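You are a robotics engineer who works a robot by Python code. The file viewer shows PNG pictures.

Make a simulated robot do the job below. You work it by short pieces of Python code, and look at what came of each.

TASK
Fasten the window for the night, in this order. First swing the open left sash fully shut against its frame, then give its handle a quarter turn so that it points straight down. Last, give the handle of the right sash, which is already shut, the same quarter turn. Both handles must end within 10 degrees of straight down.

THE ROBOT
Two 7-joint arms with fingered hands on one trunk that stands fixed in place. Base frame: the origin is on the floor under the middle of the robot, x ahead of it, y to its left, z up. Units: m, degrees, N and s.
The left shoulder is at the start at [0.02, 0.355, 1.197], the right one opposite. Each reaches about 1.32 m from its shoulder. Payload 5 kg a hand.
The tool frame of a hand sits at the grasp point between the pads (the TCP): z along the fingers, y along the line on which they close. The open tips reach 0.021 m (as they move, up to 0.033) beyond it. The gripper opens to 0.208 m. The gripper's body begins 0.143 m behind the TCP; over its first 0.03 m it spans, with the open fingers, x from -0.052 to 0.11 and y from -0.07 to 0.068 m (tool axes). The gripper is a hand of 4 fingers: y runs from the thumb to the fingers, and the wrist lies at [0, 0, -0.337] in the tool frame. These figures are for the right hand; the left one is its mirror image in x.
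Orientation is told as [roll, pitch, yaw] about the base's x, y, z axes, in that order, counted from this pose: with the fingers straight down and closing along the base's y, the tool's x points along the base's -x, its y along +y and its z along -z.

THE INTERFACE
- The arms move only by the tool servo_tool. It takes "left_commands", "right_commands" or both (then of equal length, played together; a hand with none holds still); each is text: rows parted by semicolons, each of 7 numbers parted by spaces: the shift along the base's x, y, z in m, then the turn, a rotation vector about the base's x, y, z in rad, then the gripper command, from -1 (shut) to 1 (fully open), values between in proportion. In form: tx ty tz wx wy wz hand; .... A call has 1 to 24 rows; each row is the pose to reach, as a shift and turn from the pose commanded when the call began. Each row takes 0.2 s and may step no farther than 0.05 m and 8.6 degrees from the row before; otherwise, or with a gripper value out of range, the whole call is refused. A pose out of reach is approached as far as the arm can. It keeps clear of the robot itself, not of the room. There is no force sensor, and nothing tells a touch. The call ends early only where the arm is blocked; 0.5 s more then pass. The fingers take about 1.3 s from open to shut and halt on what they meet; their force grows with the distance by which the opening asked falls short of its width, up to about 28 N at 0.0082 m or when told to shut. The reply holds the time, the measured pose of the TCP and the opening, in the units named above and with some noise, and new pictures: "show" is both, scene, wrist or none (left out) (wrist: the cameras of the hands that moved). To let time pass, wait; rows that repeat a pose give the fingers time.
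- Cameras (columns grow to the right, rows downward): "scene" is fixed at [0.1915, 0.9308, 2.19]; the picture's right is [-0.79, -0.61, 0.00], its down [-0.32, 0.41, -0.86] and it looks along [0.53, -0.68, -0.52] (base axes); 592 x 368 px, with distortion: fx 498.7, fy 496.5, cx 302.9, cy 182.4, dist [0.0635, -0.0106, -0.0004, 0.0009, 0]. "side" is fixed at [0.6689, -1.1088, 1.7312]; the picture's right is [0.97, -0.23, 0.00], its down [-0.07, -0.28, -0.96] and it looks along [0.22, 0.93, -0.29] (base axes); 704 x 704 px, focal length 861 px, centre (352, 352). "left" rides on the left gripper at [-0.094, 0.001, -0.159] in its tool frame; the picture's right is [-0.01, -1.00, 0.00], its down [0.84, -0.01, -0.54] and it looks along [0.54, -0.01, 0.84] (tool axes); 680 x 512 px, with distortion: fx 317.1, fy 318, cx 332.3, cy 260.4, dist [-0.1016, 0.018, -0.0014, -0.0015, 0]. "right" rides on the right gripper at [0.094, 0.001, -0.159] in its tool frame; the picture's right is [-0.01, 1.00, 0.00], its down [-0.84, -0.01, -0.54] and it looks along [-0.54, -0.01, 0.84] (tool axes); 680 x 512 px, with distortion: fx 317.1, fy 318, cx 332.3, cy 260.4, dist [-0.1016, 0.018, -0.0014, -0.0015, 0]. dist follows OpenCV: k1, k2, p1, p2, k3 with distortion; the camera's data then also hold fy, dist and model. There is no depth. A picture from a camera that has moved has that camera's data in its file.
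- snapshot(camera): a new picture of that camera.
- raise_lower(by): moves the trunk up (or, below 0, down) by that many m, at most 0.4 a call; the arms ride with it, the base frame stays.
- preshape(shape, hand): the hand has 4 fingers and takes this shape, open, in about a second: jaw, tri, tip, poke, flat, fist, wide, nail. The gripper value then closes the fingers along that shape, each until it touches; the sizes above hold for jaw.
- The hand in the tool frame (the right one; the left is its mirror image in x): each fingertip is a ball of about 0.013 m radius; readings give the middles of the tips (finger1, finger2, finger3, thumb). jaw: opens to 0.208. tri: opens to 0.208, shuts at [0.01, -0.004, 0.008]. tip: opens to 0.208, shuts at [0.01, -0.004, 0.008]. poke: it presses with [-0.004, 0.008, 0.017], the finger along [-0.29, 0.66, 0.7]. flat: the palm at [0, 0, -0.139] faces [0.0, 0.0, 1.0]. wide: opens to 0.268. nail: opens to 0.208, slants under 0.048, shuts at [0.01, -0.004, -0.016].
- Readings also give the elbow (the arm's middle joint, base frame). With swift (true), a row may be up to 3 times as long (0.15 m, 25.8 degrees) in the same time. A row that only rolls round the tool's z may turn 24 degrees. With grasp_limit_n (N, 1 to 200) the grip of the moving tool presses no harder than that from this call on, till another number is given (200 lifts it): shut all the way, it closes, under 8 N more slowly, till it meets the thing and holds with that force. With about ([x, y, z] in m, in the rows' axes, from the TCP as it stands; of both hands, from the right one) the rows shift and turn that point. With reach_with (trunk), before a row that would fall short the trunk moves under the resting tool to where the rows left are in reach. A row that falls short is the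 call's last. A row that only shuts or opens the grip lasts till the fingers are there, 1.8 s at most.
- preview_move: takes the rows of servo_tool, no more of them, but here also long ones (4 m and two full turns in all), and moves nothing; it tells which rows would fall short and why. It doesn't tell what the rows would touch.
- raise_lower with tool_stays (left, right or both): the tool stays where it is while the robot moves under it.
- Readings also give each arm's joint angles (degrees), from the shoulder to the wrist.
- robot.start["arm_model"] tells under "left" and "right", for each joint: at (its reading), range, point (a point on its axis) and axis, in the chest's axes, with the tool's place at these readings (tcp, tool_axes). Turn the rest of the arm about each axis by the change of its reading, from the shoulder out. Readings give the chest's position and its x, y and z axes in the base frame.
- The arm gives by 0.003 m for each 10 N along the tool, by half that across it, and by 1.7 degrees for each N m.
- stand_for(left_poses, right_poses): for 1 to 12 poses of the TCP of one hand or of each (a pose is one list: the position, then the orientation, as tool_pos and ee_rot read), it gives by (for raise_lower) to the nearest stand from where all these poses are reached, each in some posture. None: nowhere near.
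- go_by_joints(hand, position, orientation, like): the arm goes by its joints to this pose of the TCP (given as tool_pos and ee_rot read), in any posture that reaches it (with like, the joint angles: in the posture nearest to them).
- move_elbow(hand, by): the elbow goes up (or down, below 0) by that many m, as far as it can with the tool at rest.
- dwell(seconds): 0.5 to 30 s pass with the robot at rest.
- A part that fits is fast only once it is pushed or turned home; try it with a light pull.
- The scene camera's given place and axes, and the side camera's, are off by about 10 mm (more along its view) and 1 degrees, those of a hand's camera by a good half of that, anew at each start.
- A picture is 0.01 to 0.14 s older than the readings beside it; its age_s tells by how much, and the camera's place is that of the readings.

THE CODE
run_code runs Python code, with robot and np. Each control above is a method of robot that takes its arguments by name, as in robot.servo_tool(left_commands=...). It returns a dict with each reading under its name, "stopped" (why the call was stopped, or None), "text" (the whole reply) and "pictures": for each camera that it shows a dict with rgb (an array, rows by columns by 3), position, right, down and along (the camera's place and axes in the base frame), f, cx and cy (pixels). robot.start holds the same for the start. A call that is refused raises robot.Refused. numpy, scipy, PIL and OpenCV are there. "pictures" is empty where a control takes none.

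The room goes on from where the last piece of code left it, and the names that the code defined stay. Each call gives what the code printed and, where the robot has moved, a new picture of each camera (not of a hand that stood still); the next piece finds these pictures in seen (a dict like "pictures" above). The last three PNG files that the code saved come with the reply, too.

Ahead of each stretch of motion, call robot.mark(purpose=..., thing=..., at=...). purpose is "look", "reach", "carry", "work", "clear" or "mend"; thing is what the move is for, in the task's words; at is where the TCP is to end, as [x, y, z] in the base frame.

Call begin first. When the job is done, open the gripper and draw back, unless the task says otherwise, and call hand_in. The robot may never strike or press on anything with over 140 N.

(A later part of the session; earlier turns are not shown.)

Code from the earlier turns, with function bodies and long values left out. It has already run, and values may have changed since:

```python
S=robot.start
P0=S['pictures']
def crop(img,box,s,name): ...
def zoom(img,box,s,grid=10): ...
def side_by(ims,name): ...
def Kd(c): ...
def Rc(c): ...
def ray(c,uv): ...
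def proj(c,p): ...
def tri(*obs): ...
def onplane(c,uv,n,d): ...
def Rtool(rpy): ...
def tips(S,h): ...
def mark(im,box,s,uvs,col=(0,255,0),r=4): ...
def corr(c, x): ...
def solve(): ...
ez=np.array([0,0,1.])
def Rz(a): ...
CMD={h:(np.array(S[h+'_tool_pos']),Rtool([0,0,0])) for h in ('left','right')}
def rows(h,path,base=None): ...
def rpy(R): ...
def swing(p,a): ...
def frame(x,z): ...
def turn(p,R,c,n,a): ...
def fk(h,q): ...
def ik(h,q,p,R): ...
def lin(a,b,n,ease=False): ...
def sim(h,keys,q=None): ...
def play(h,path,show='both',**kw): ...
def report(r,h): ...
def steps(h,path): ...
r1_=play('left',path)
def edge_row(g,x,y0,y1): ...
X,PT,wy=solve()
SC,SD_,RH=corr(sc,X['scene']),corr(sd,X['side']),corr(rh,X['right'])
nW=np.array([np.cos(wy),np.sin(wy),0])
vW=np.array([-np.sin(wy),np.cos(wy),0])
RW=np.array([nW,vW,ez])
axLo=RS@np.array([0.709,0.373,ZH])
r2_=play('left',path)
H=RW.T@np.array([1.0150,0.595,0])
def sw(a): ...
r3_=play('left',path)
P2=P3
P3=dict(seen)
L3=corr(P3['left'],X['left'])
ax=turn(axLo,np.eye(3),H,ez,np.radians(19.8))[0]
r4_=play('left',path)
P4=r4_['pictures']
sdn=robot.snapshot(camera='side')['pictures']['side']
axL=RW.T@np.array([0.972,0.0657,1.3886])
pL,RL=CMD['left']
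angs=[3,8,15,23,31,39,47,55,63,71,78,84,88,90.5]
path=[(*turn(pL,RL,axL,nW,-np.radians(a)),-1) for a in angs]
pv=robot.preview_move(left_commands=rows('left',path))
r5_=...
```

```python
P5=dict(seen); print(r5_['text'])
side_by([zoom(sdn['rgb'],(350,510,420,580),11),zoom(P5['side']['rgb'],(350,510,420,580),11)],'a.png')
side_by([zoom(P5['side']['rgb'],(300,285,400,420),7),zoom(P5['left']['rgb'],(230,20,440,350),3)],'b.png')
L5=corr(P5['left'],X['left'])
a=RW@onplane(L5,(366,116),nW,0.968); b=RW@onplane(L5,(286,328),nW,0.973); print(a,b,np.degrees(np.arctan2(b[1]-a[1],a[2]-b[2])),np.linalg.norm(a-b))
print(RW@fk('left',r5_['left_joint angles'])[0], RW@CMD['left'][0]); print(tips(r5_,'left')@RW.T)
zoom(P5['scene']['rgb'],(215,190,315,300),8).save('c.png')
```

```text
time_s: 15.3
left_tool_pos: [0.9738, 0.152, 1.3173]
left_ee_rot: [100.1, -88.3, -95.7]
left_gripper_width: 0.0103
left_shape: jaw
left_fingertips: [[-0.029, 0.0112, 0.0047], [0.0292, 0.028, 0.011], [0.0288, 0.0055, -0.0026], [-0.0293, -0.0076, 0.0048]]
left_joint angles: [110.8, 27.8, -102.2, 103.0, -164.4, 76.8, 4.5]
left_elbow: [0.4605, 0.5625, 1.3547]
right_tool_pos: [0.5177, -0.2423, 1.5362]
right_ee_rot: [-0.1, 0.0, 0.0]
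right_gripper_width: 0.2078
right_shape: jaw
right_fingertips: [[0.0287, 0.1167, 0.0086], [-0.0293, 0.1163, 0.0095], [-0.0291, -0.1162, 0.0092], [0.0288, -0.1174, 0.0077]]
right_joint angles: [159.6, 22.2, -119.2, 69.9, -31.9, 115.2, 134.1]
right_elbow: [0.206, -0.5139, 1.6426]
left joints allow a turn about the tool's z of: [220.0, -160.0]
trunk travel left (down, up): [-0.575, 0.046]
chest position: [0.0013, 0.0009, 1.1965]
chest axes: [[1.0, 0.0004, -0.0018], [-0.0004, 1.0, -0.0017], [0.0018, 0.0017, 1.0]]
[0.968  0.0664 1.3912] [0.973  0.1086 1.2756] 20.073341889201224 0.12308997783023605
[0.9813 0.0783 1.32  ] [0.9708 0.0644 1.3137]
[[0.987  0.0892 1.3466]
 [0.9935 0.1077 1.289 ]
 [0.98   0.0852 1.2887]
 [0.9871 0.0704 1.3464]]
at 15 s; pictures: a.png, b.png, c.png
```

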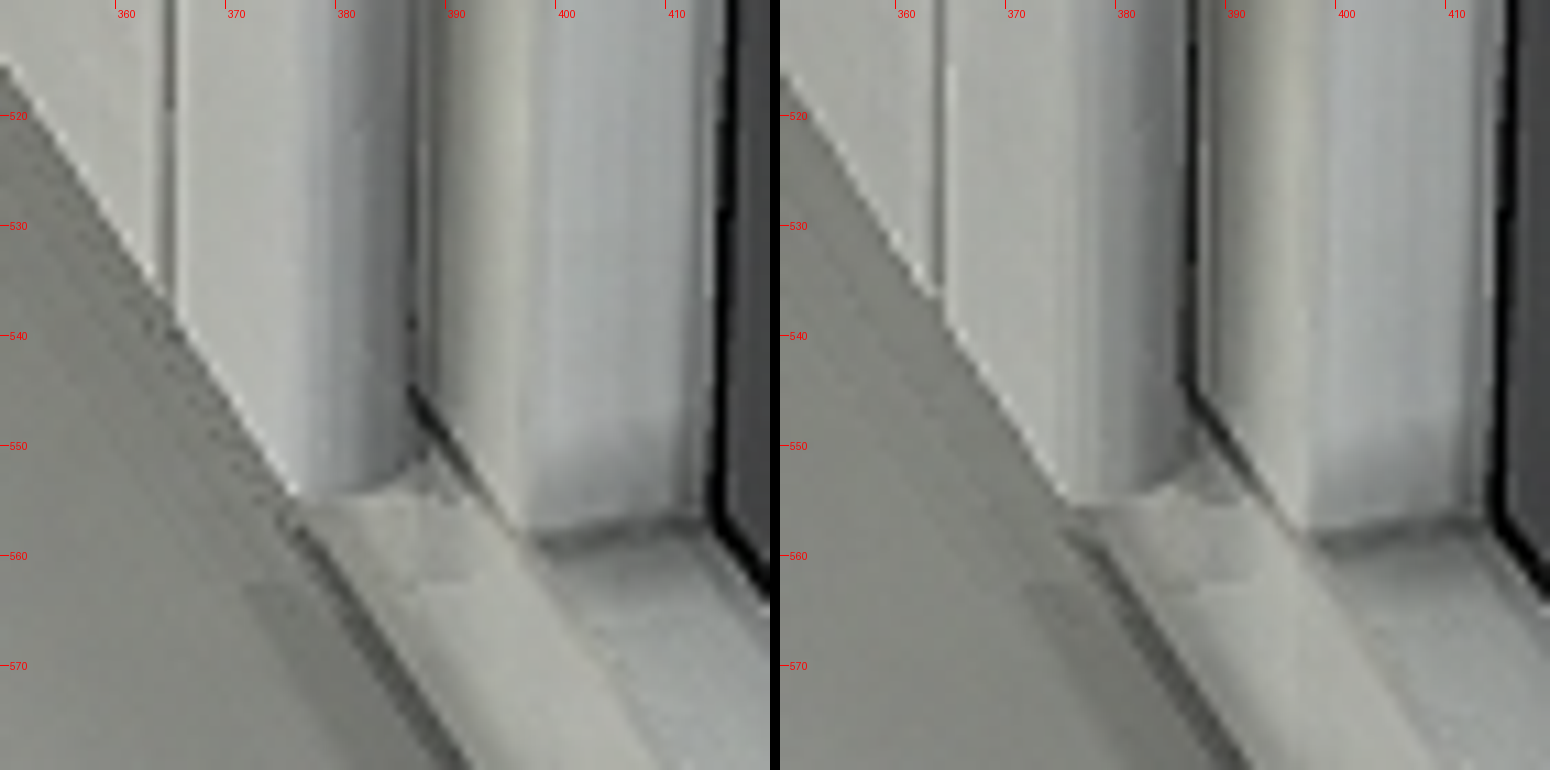

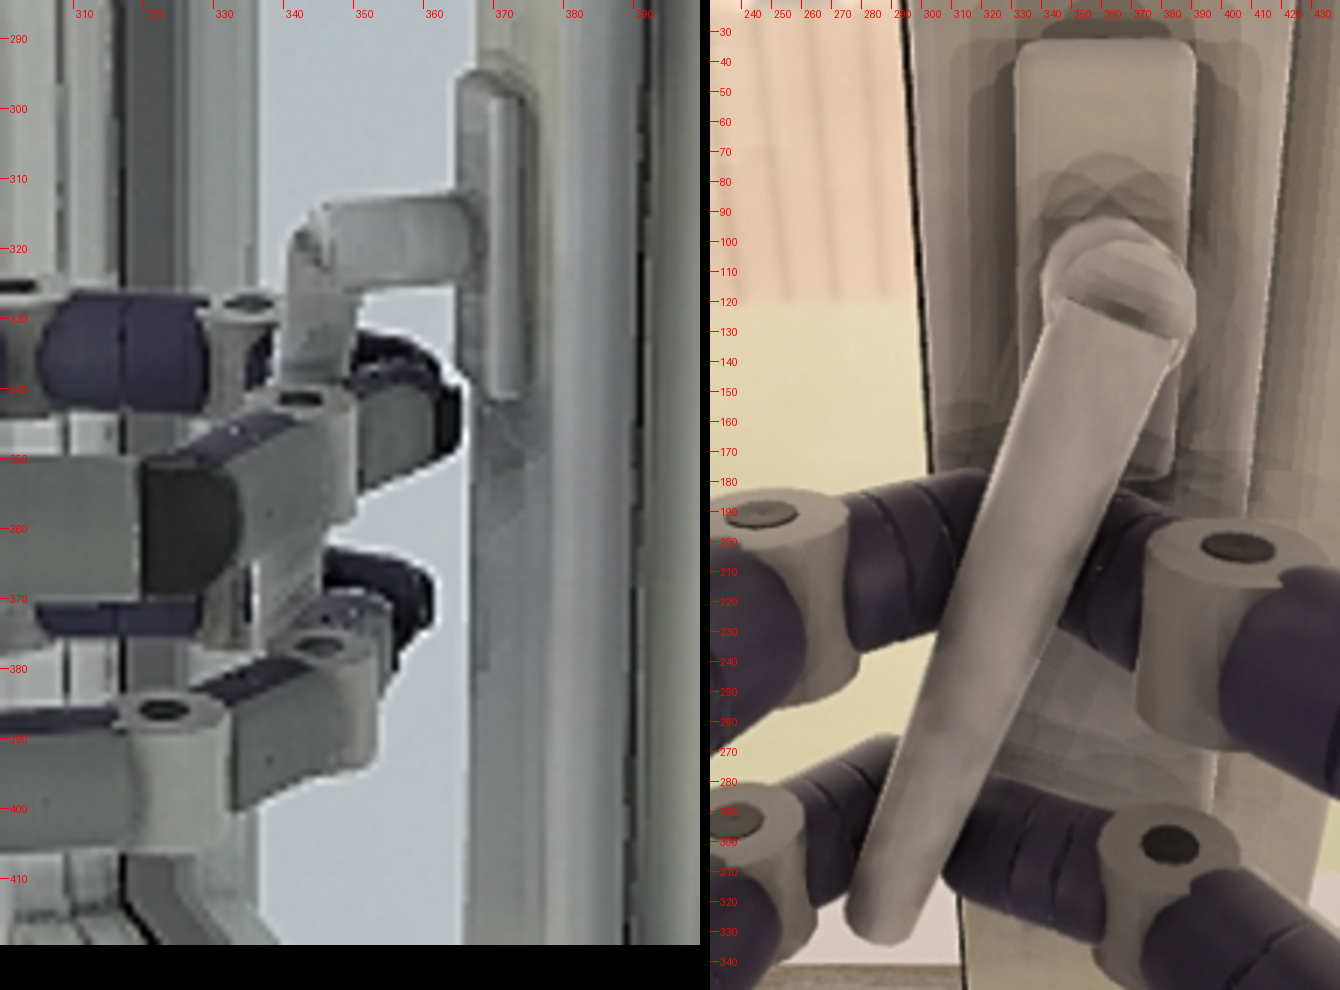

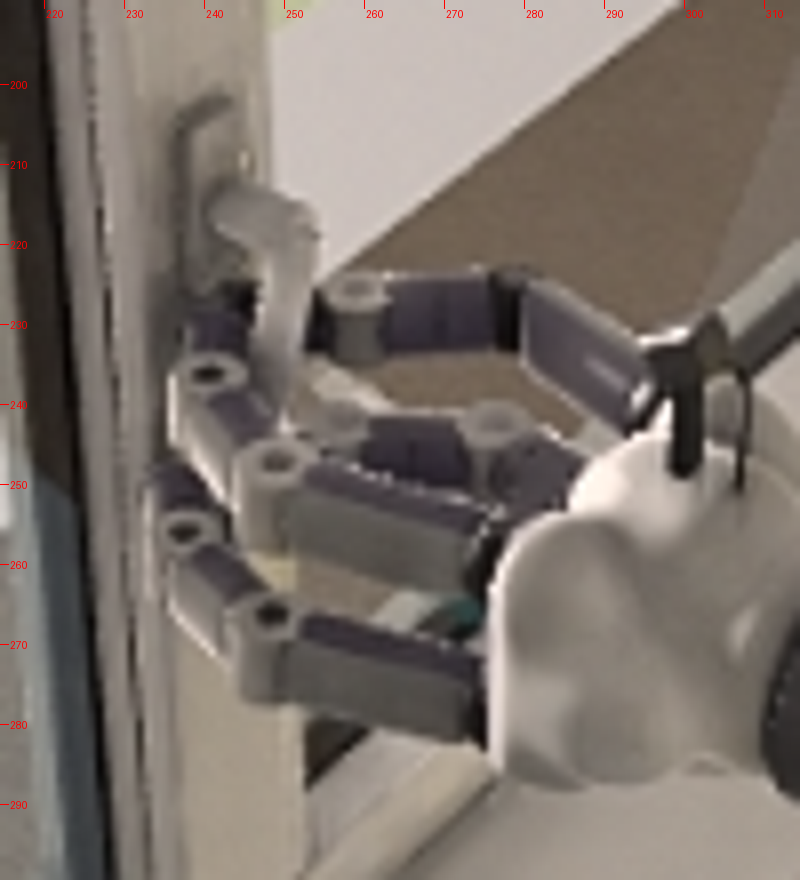

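```python
for r in (S,r1_,r2_,r3_,r4_,r5_): print(r['chest position'],r['chest axes'],r['right_tool_pos'])
print('keeper',[RW@onplane(SC,uv,vW,v) for v in (0.048,0.056) for uv in ((234,201),(237,213))])
side_by([zoom(P0['scene']['rgb'],(215,180,260,235),14),zoom(P2['scene']['rgb'],(215,180,260,235),14)],'a.png')
side_by([zoom(P0['side']['rgb'],(240,270,410,370),8)],'b.png')
zoom(P2['left']['rgb'],(200,0,480,120),5).save('c.png')
```

```text
[0.0002, 0.0006, 1.1974] [[1.0, 0.0, -0.0008], [0.0, 1.0, 0.0], [0.0008, 0.0, 1.0]] [0.5159, -0.2444, 1.535]
[-0.0, 0.0, 1.1968] [[1.0, 0.0001, -0.0008], [-0.0001, 1.0, -0.0001], [0.0008, 0.0001, 1.0]] [0.516, -0.2441, 1.5351]
[0.0002, -0.0, 1.1962] [[1.0, -0.0001, -0.001], [0.0001, 1.0, 0.0], [0.001, 0.0, 1.0]] [0.5161, -0.2445, 1.5349]
[-0.0001, -0.0003, 1.1959] [[1.0, 0.0, -0.0008], [0.0, 1.0, -0.0001], [0.0008, 0.0001, 1.0]] [0.5159, -0.2443, 1.535]
[-0.0003, -0.0004, 1.1962] [[1.0, 0.0002, -0.0003], [-0.0002, 1.0, -0.0001], [0.0003, 0.0001, 1.0]] [0.5144, -0.2443, 1.5356]
[0.0013, 0.0009, 1.1965] [[1.0, 0.0004, -0.0018], [-0.0004, 1.0, -0.0017], [0.0018, 0.0017, 1.0]] [0.5177, -0.2423, 1.5362]
keeper [array([1.0455, 0.048 , 1.4054]), array([1.0371, 0.048 , 1.3678]), array([1.0381, 0.056 , 1.4127]), array([1.0298, 0.056 , 1.3754])]
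at 15 s; pictures: a.png, b.png, c.png
```

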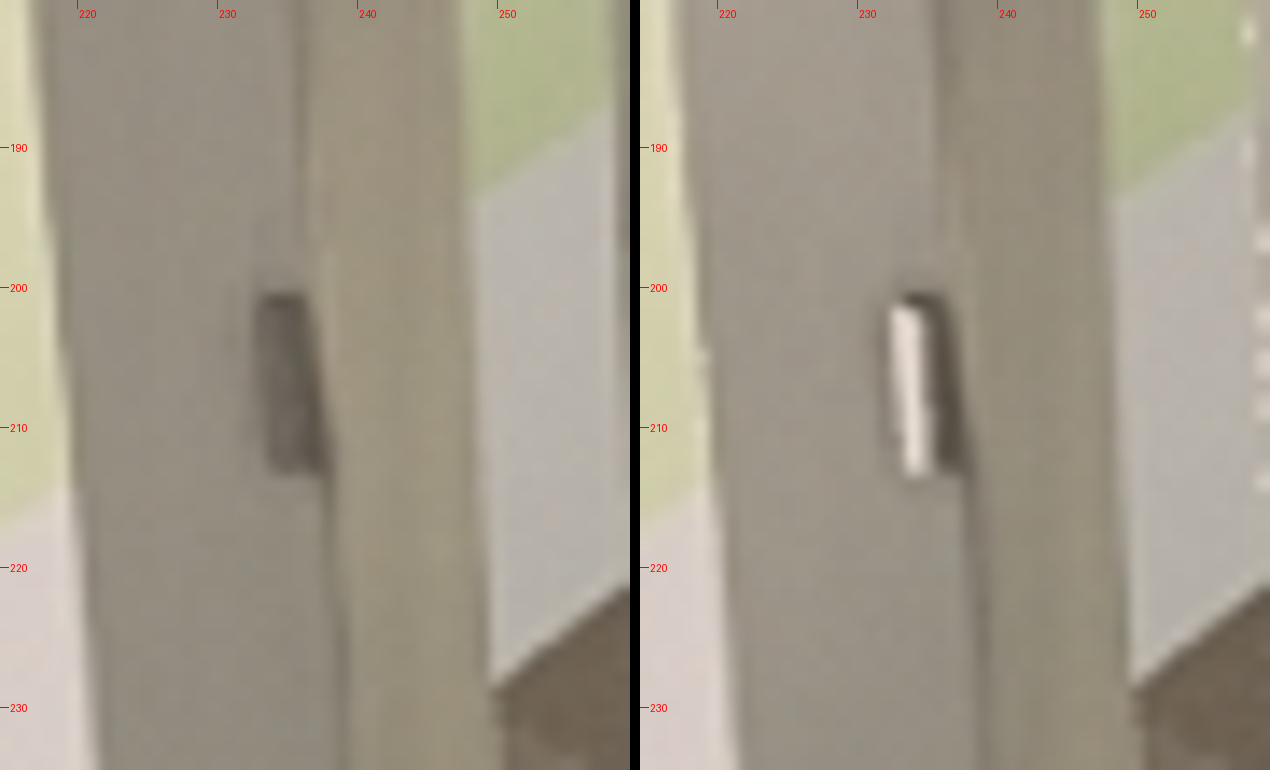

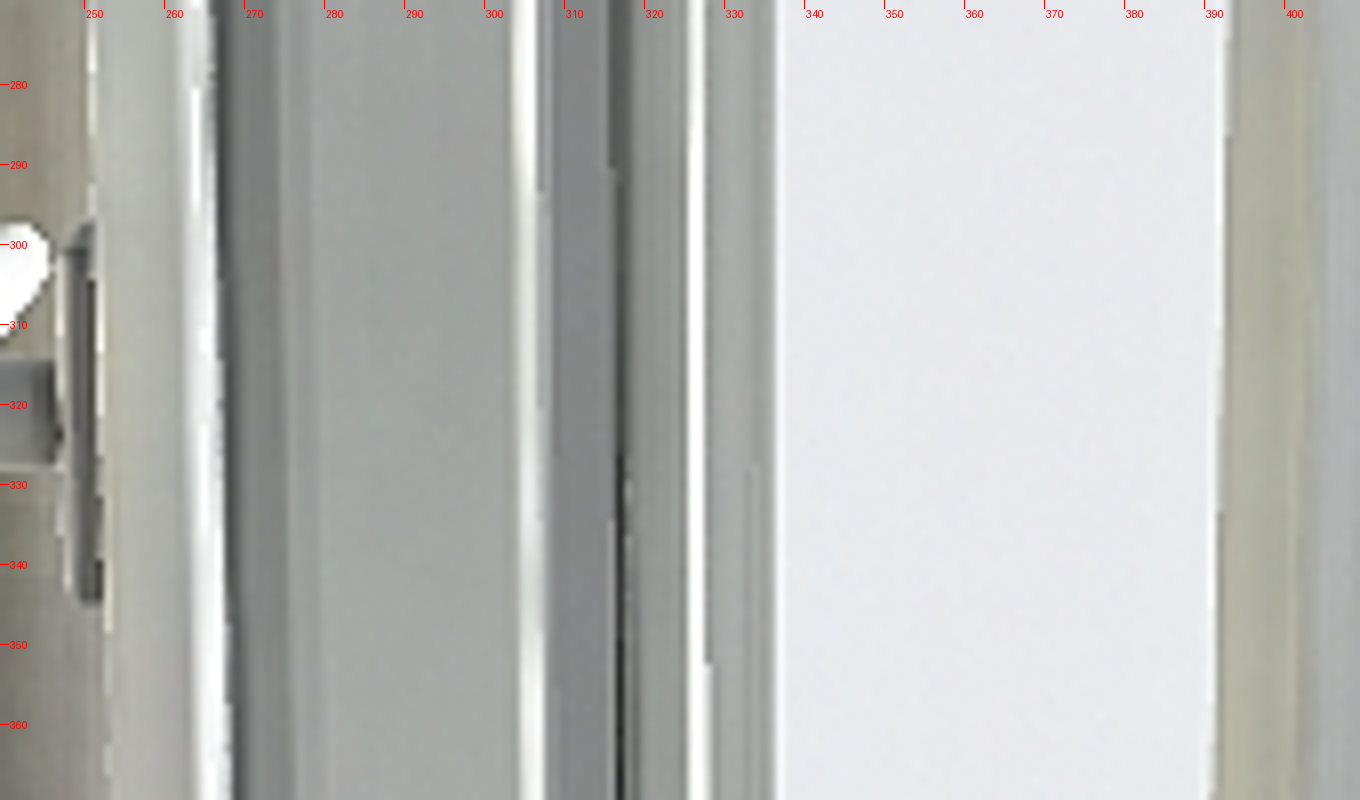

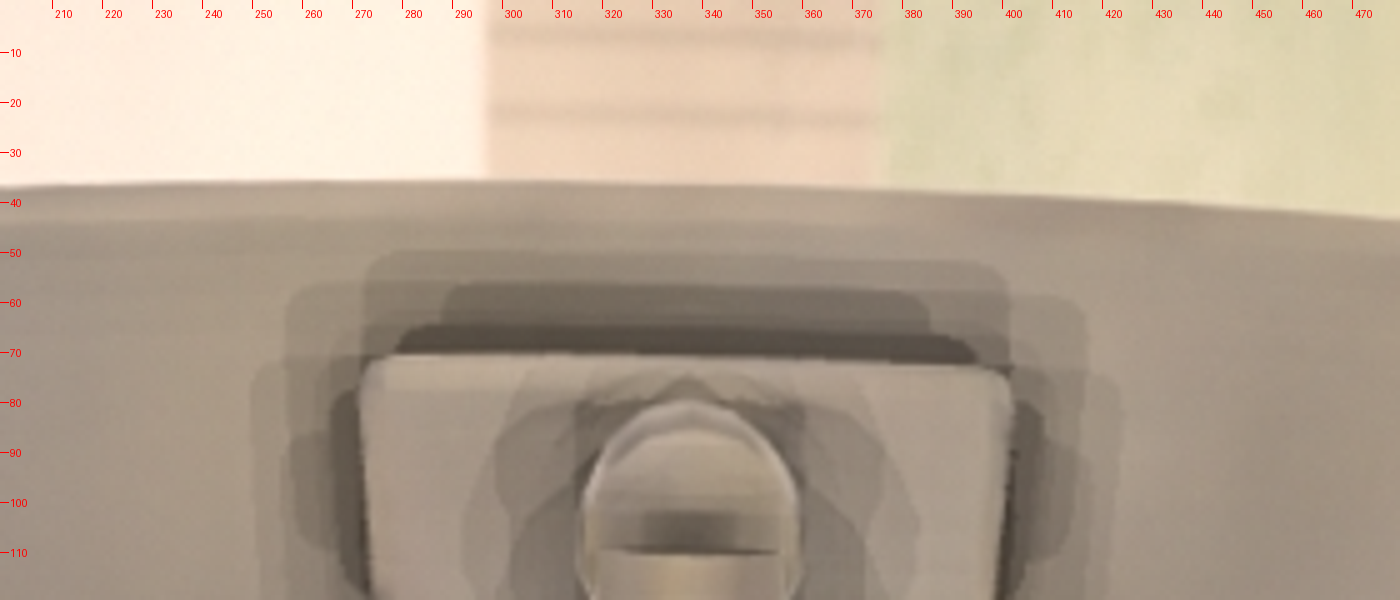

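```python
def lp(a,du): 
    p,R=turn(pL,RL,axL,nW,-np.radians(a)); return (p+du*nW,R,-1)
path=[lp(90.5,0.005),lp(92,0.010),lp(94.5,0.011),lp(96.5,0.011)]
pv=robot.preview_move(left_commands=rows('left',path)); print(steps('left',path),pv['text'])
if pv['text'].startswith('every row'):
    robot.mark(purpose='work',thing='handle of the left sash',at=path[-1][0].tolist())
    r6_=play('left',path); print(r6_['chest axes'])
```

```text
(np.float64(0.005370616883046464), np.float64(2.499999999999991)) every row is in reach
left fingertips at the last pose, as now bent (base frame): [[0.979, 0.144, 1.343], [0.983, 0.155, 1.283], [0.971, 0.132, 1.286], [0.979, 0.125, 1.345]]
t 16.5 stopped None pos [0.9774 0.1443 1.3174] wall [0.9854 0.0709 1.3174] err(wall) mm [ 3.7 14.3  3.1] rot err [ 2.75 -1.48  0.4 ]
width 0.0114 tips [[-0.0287, 0.01, 0.0045], [0.029, 0.027, 0.0097], [0.0288, 0.0079, -0.0038], [-0.0279, -0.0049, 0.0018]] q [110.9, 26.5, -103.1, 101.8, -165.5, 77.0, 11.2] elbow [0.4629, 0.5502, 1.3554] chest [0.001, 0.001, 1.1948]
[[1.0, 0.0006, -0.0008], [-0.0006, 1.0, -0.0017], [0.0008, 0.0017, 1.0]]
at 16 s; pictures: scene, left, side
```

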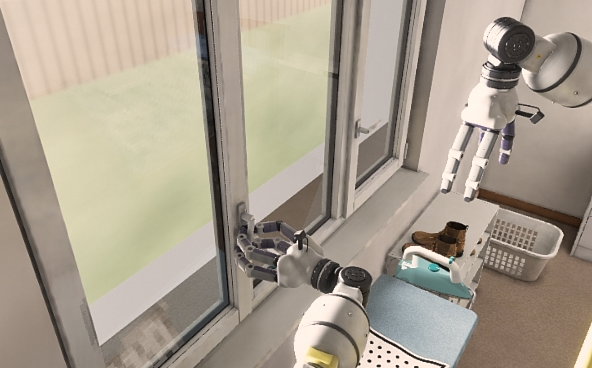

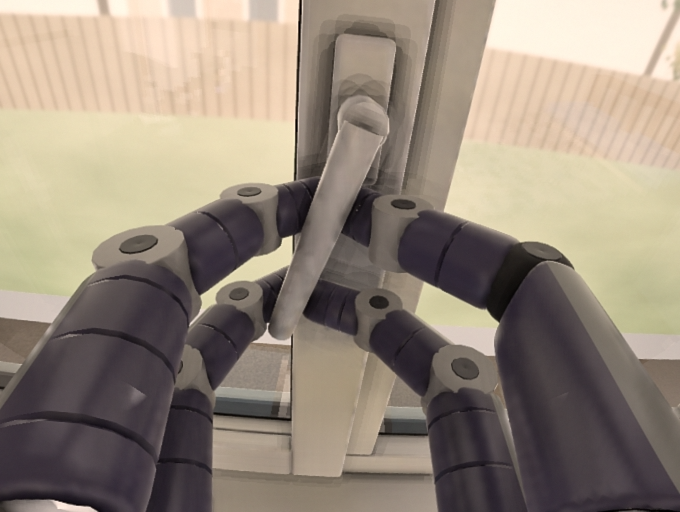

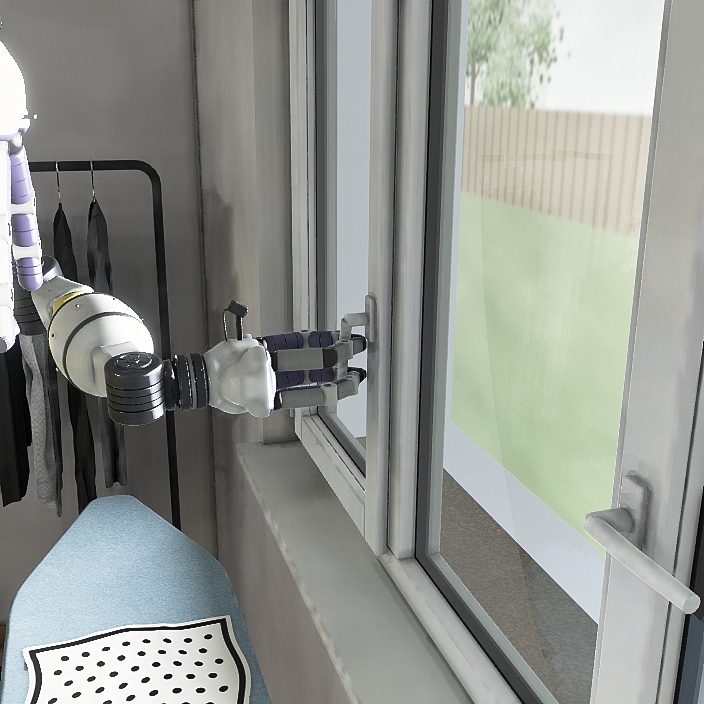

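```python
P6=dict(seen); L6=corr(P6['left'],X['left'])
a=RW@onplane(L6,(364,118),nW,0.968); b=RW@onplane(L6,(280,333),nW,0.973); print(a,b,np.degrees(np.arctan2(b[1]-a[1],a[2]-b[2])),np.linalg.norm(a-b))
print(tips(r6_,'left')@RW.T)
side_by([zoom(P6['side']['rgb'],(300,285,400,420),7),zoom(P6['left']['rgb'],(230,20,440,350),3)],'b.png')
side_by([zoom(sdn['rgb'],(350,510,420,580),11),zoom(P6['side']['rgb'],(350,510,420,580),11)],'a.png')
```

```text
[0.968  0.0661 1.3907] [0.973  0.0992 1.2714] 15.490197256760943 0.12384183162404941
[[0.9892 0.0828 1.3455]
 [0.9957 0.096  1.2869]
 [0.9823 0.0769 1.2881]
 [0.9866 0.0678 1.3456]]
at 16 s; pictures: b.png, a.png
```

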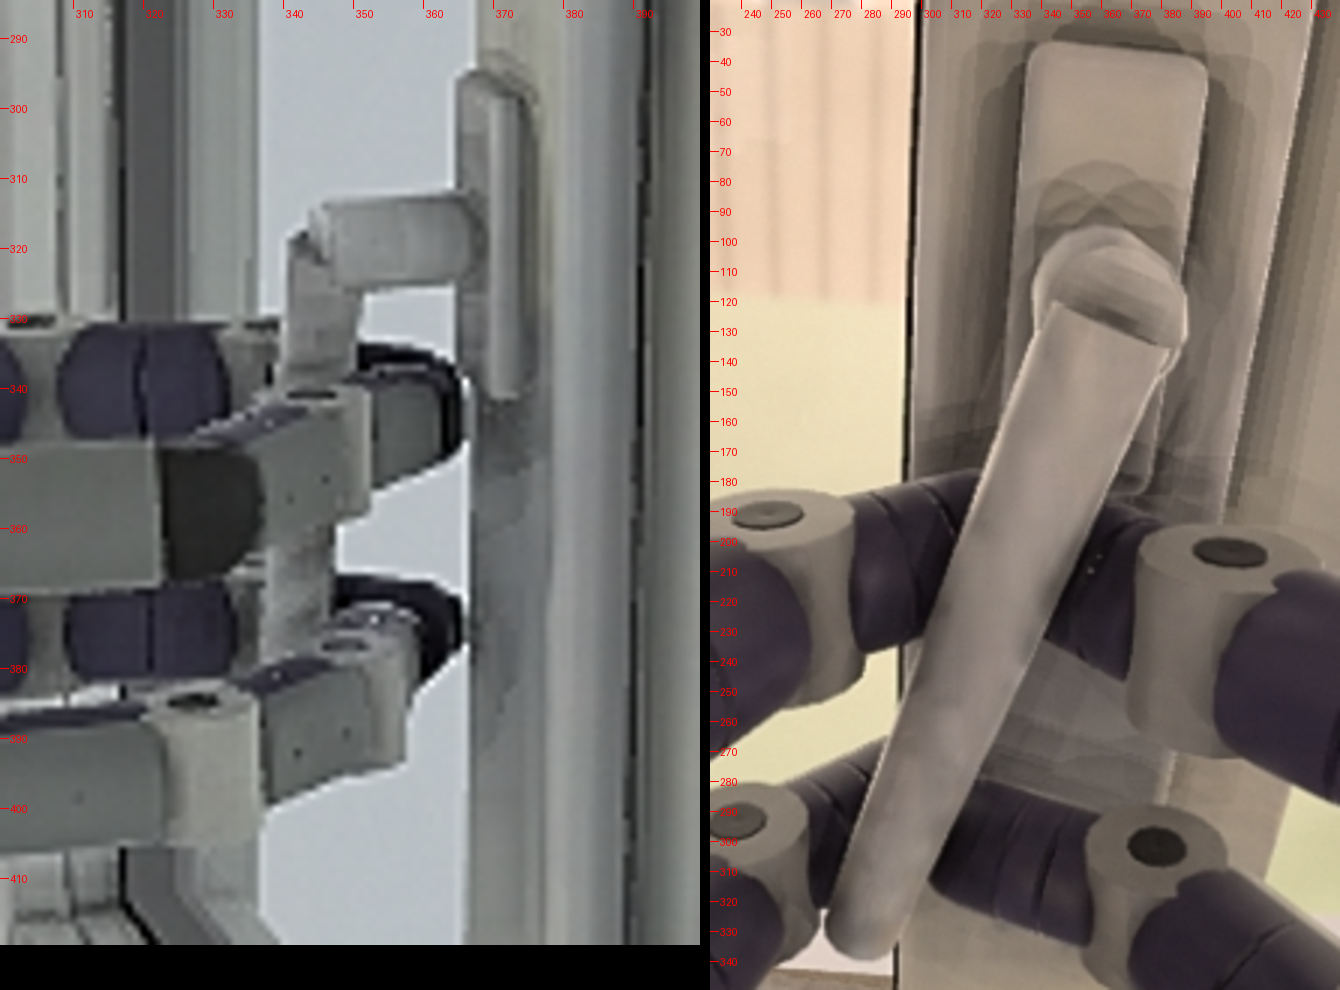

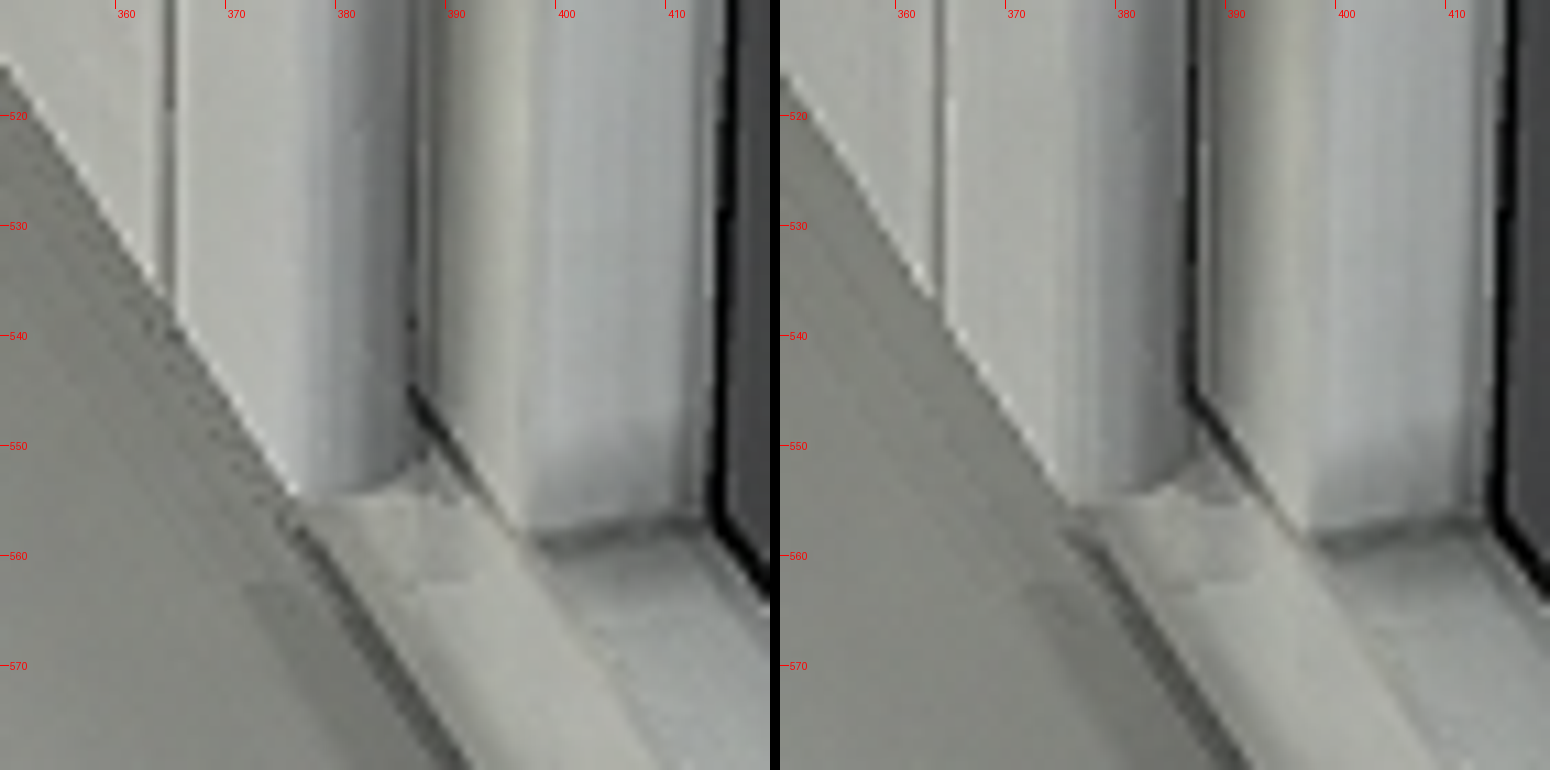

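```python
path=[lp(a,0.010) for a in (98.5,101.5,104.5,107.5,110,111.5)]
pv=robot.preview_move(left_commands=rows('left',path)); print(steps('left',path),pv['text'])
if pv['text'].startswith('every row'):
    robot.mark(purpose='work',thing='handle of the left sash',at=path[-1][0].tolist())
    r7_=play('left',path); print(r7_['chest axes'])
```

```text
(np.float64(0.003920646459109357), np.float64(3.0000000000000098)) every row is in reach
left fingertips at the last pose, as now bent (base frame): [[0.979, 0.131, 1.343], [0.984, 0.126, 1.283], [0.971, 0.107, 1.29], [0.976, 0.116, 1.348]]
t 18.0 stopped None pos [0.9801 0.1257 1.319 ] wall [0.9868 0.0521 1.319 ] err(wall) mm [ 6.  14.4 -0.1] rot err [ 3.02 -0.81  0.39]
width 0.0115 tips [[-0.029, 0.0089, 0.0043], [0.029, 0.027, 0.0097], [0.0289, 0.0094, -0.0044], [-0.0294, -0.0036, 0.0002]] q [109.5, 24.6, -100.9, 100.3, -165.0, 78.0, 24.2] elbow [0.4757, 0.5347, 1.3472] chest [0.0018, 0.0017, 1.1979]
[[1.0, 0.0002, -0.0013], [-0.0002, 1.0, -0.0018], [0.0013, 0.0018, 1.0]]
at 18 s; pictures: scene, left, side
```

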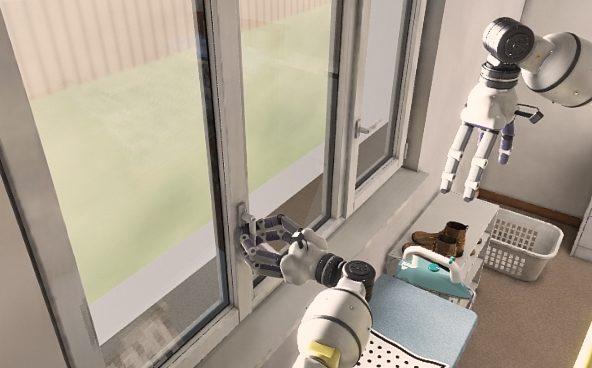

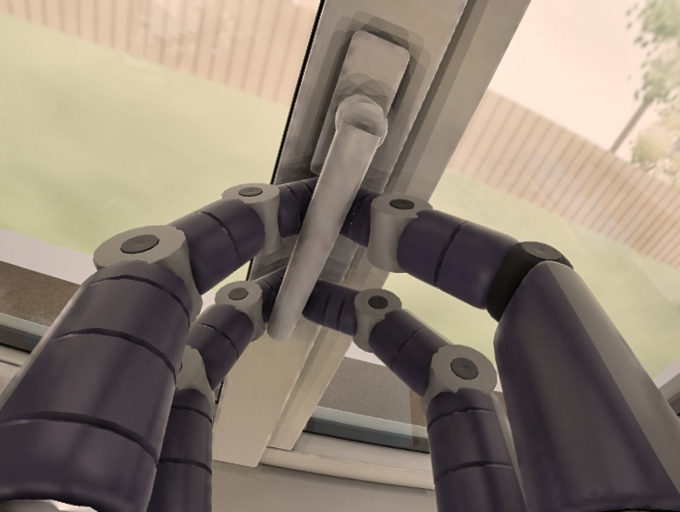

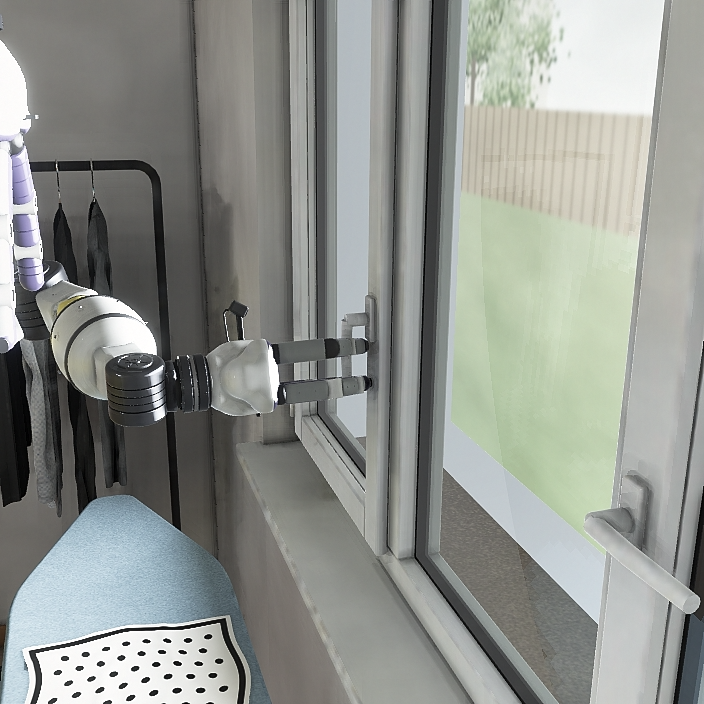

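```python
P7=dict(seen); L7=corr(P7['left'],X['left'])
a=RW@onplane(L7,(361,117),nW,0.968); b=RW@onplane(L7,(279.5,333),nW,0.973); print(a,b,np.degrees(np.arctan2(b[1]-a[1],a[2]-b[2])),np.linalg.norm(a-b))
print(tips(r7_,'left')@RW.T)
side_by([zoom(P7['side']['rgb'],(300,285,400,420),7),zoom(P7['left']['rgb'],(230,20,440,350),3)],'b.png')
```

```text
[0.968  0.0674 1.3918] [0.973  0.0677 1.2679] 0.13020078938871021 0.12395005076261356
[[0.9906 0.0698 1.3437]
 [0.9968 0.0686 1.2831]
 [0.9827 0.0519 1.2886]
 [0.9865 0.058  1.348 ]]
at 18 s; pictures: b.png
```

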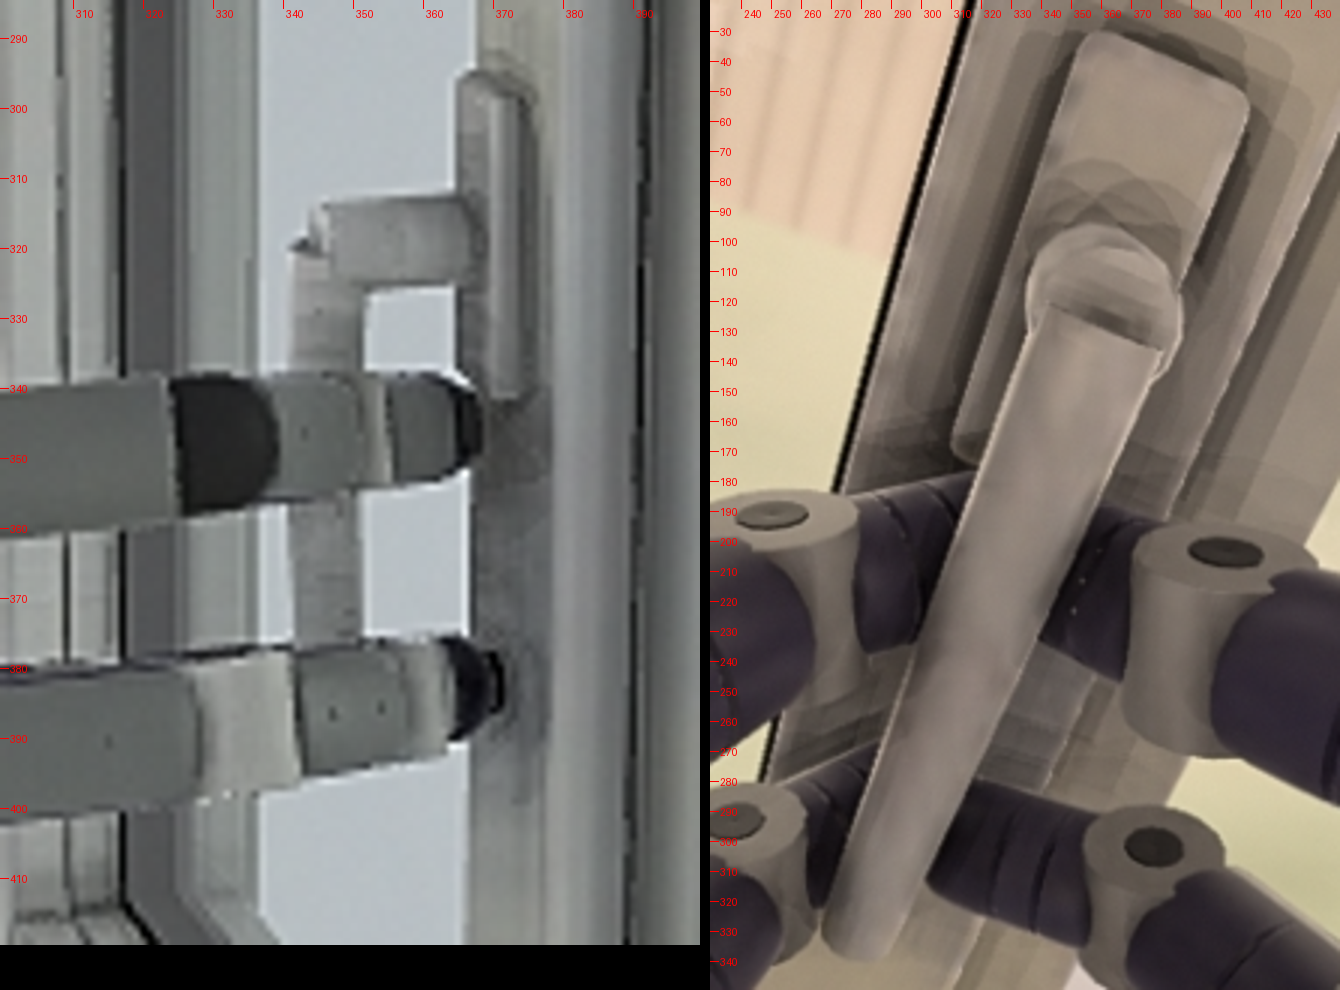

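```python
def lpg(a,du,g): return (*lp(a,du)[:2],g)
path=[lpg(107,0.010,-1),lpg(101,0.010,-0.9),lpg(95,0.009,-0.7),lpg(91,0.007,-0.5),lpg(91,0.007,-0.25)]
e=path[-1]
endp=e[0]-0.20*nW+0.06*vW+np.array([0,0,0.0])
mid=e[0]-0.05*nW
path+=[(e[0]-0.012*nW,e[1],-0.25),(e[0]-0.035*nW,e[1],-0.2),(e[0]-0.065*nW+0.002*vW,e[1],-0.05),(e[0]-0.10*nW+0.012*vW,e[1],0.2),(e[0]-0.135*nW+0.027*vW,e[1],0.45),(e[0]-0.168*nW+0.043*vW,e[1],0.7),(e[0]-0.19*nW+0.055*vW,e[1],0.9),(endp,e[1],1.0)]
pv=robot.preview_move(left_commands=rows('left',path)); print(steps('left',path),pv['text'])
if pv['text'].startswith('every row'):
    robot.mark(purpose='clear',thing='handle of the left sash',at=path[-1][0].tolist())
    r8_=play('left',path)
```

```text
(np.float64(0.03807886552931954), np.float64(6.0000000000000036)) every row is in reach
left fingertips at the last pose, as now bent (base frame): [[0.769, 0.191, 1.343], [0.774, 0.208, 1.285], [0.761, 0.189, 1.285], [0.766, 0.178, 1.344]]
t 21.7 stopped None pos [0.7661 0.1805 1.313 ] wall [0.7774 0.1228 1.313 ] err(wall) mm [-0.3 -1.  -0.7] rot err [-0.09  0.07 -0.18]
width 0.1961 tips [[-0.0292, 0.1154, 0.0097], [0.0284, 0.1146, 0.009], [0.0294, -0.115, 0.0095], [-0.0289, -0.1157, 0.0081]] q [120.0, 35.2, -104.2, 131.8, -157.8, 95.0, 14.0] elbow [0.4027, 0.617, 1.406] chest [-0.0005, 0.0001, 1.1966]
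at 22 s; pictures: scene, right, left, side
```

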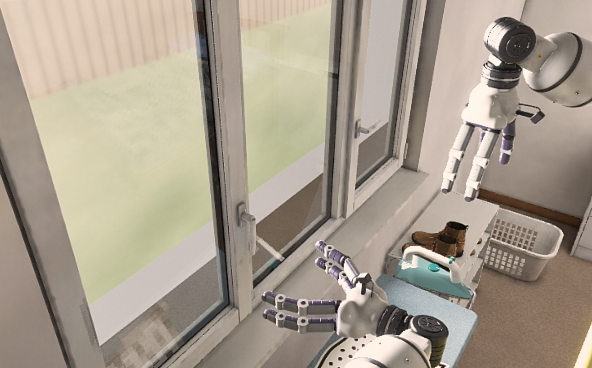

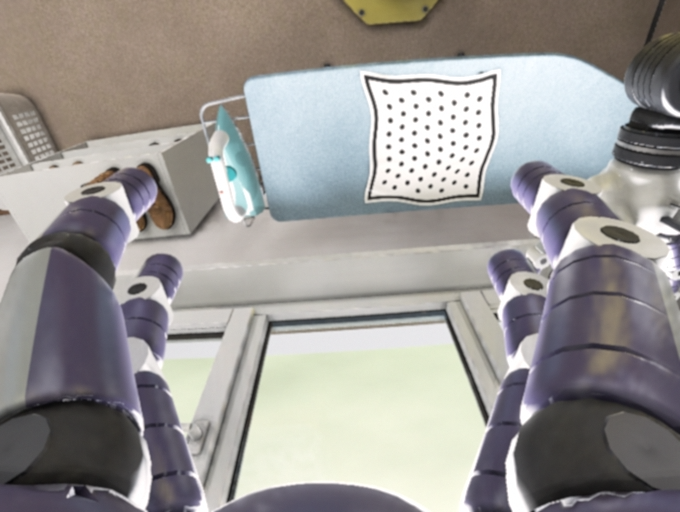

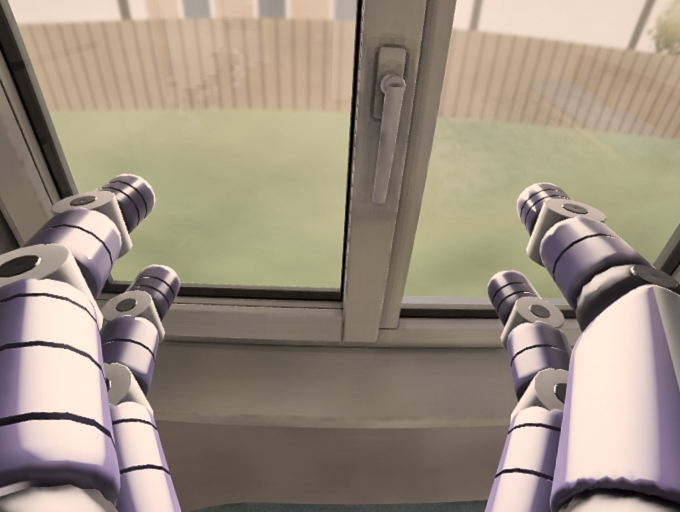

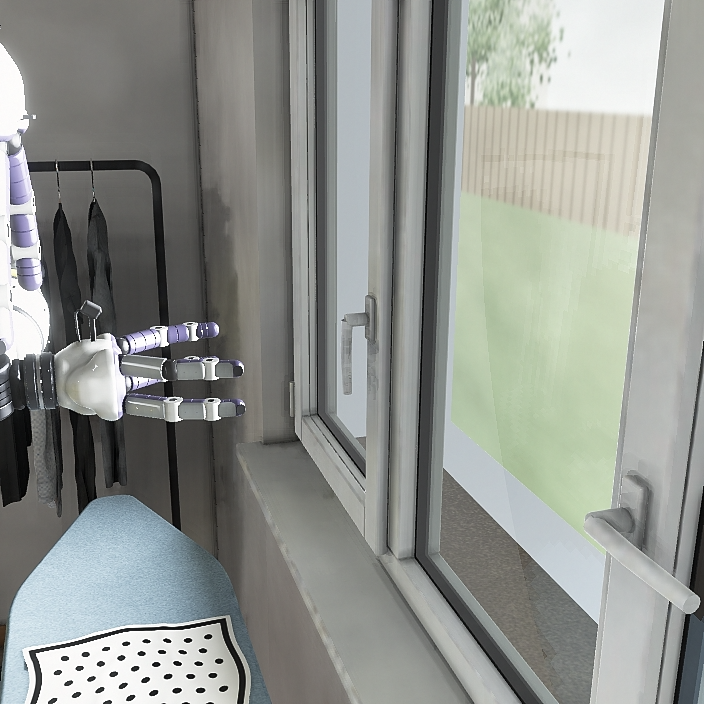

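```python
P8=dict(seen); L8=corr(P8['left'],X['left'])
a=RW@onplane(L8,(394.5,84),nW,0.968); b=RW@onplane(L8,(380,200),nW,0.973); print(a,b,np.degrees(np.arctan2(b[1]-a[1],a[2]-b[2])),np.linalg.norm(a-b))
n2=robot.snapshot(camera='scene')['pictures']['scene']
side_by([zoom(P8['scene']['rgb'],(220,190,330,300),7),zoom(n2['rgb'],(220,190,330,300),7)],'a.png')
axR=RW.T@np.array([0.971,-0.6047,1.3886])
RsR=frame(-vW,nW); psR=axR-0.076*vW-0.006*nW
preR=psR-0.08*nW
for top in (90,100,106,112):
    path=[(preR,RsR,-.4),(psR,RsR,-.4)]+[(*turn(psR,RsR,axR,nW,np.radians(a)),-1) for a in np.linspace(15,top,7)]
    print(top,robot.preview_move(right_commands=rows('right',path))['text'].split('\n')[0])
sim('right',[(*CMD['right'],1),(preR,RsR,-.4),(psR,RsR,-.4)]+[(*turn(psR,RsR,axR,nW,np.radians(a)),-1) for a in (45,90,112)])
```

```text
[0.968  0.0661 1.3892] [0.973  0.0664 1.2685] 0.18876778403739797 0.12085935342714718
90 every row is in reach
100 every row is in reach
106 every row is in reach
112 every row is in reach
   [ 143.   69. -133.  103. -154.   23.   81.] [ 0.16 -0.82  1.35] 0.0001
   [ 134.   61. -128.   91. -158.   19.   87.] [ 0.23 -0.79  1.37] 0.0001
   [ 115.   65. -107.   95. -159.   25.  124.] [ 0.25 -0.8   1.29] 0.0001
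   [ 100.   64.  -90.   99. -161.   32.  165.] [ 0.27 -0.8   1.24] 0.0001
   [  82.   61.  -65.  101. -157.   39.  172.] [ 0.3  -0.78  1.17] 0.0001
  total [ 80.  64.  86.  72. 134. 116. 147.] 699.0
at 22 s; pictures: scene, left, side, a.png
```

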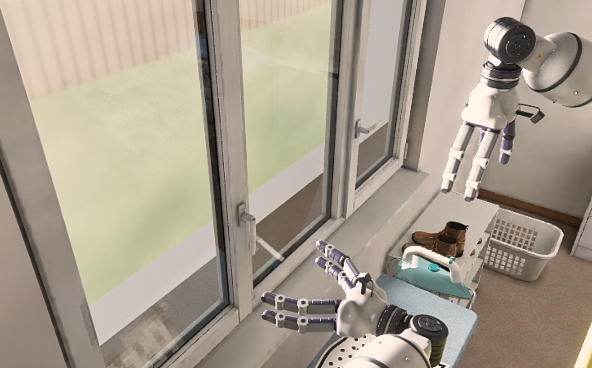

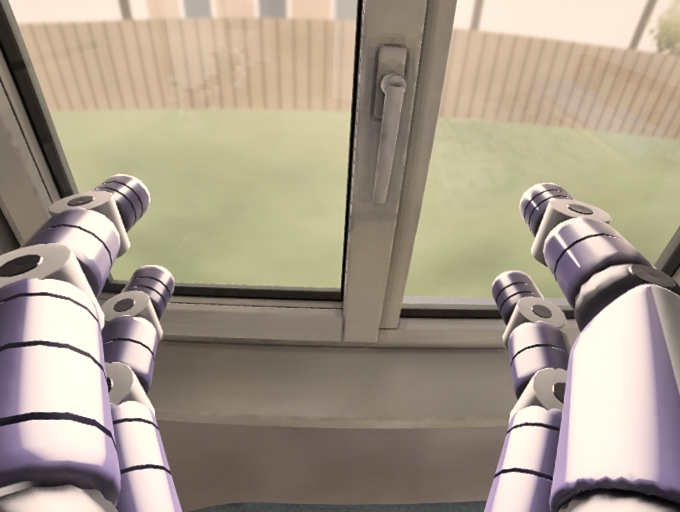

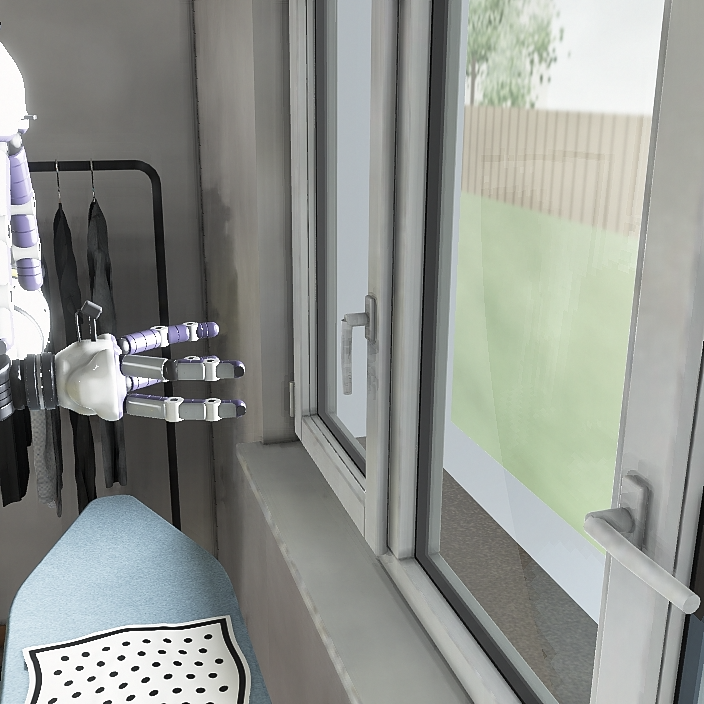

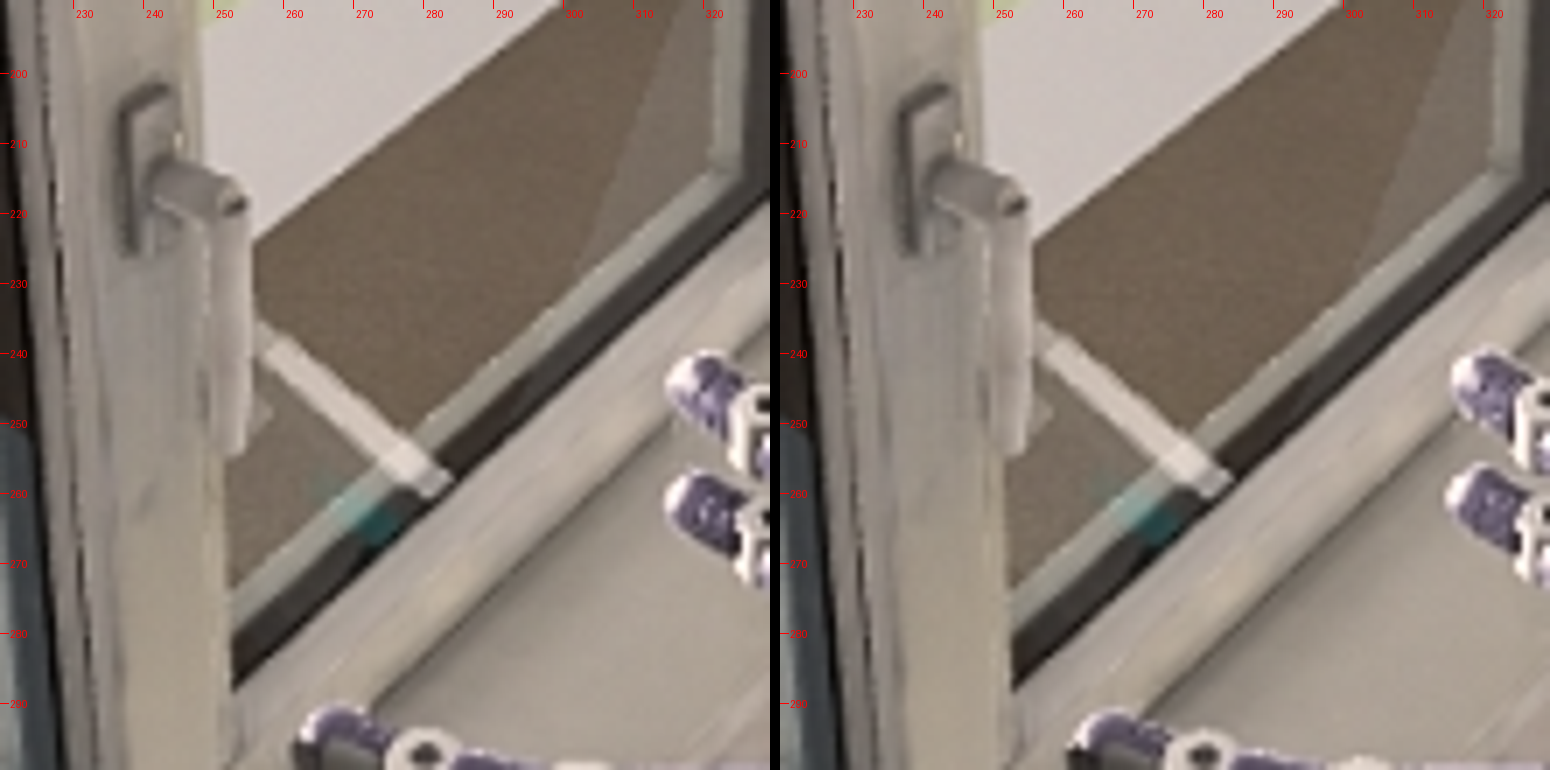

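```python
path=lin((*CMD['right'],1),(preR,RsR,-0.35),20,True)
pv=robot.preview_move(right_commands=rows('right',path)); print(steps('right',path),pv['text'])
if pv['text'].startswith('every row'):
    robot.mark(purpose='reach',thing='handle of the right sash',at=preR.tolist())
    r9_=play('right',path)
```

```text
(np.float64(0.035905224054956386), np.float64(7.6411501459981075)) every row is in reach
right fingertips at the last pose, as now bent (base frame): [[0.945, -0.641, 1.274], [0.94, -0.583, 1.274], [0.94, -0.583, 1.506], [0.944, -0.641, 1.507]]
t 26.3 stopped None pos [ 0.933  -0.6135  1.3898] wall [ 0.8846 -0.6815  1.3898] err(wall) mm [-0.4 -0.8  1.2] rot err [-0.1  -0.1   0.12]
width 0.0682 tips [[0.0289, 0.0459, 0.0086], [-0.0294, 0.0461, 0.008], [-0.029, -0.0465, 0.0079], [0.0288, -0.0463, 0.0084]] q [132.4, 72.0, -119.2, 102.6, -147.1, 25.4, 69.7] elbow [0.1728, -0.8295, 1.3103] chest [0.0005, 0.0006, 1.1968]
at 26 s; pictures: scene, right, left, side
```

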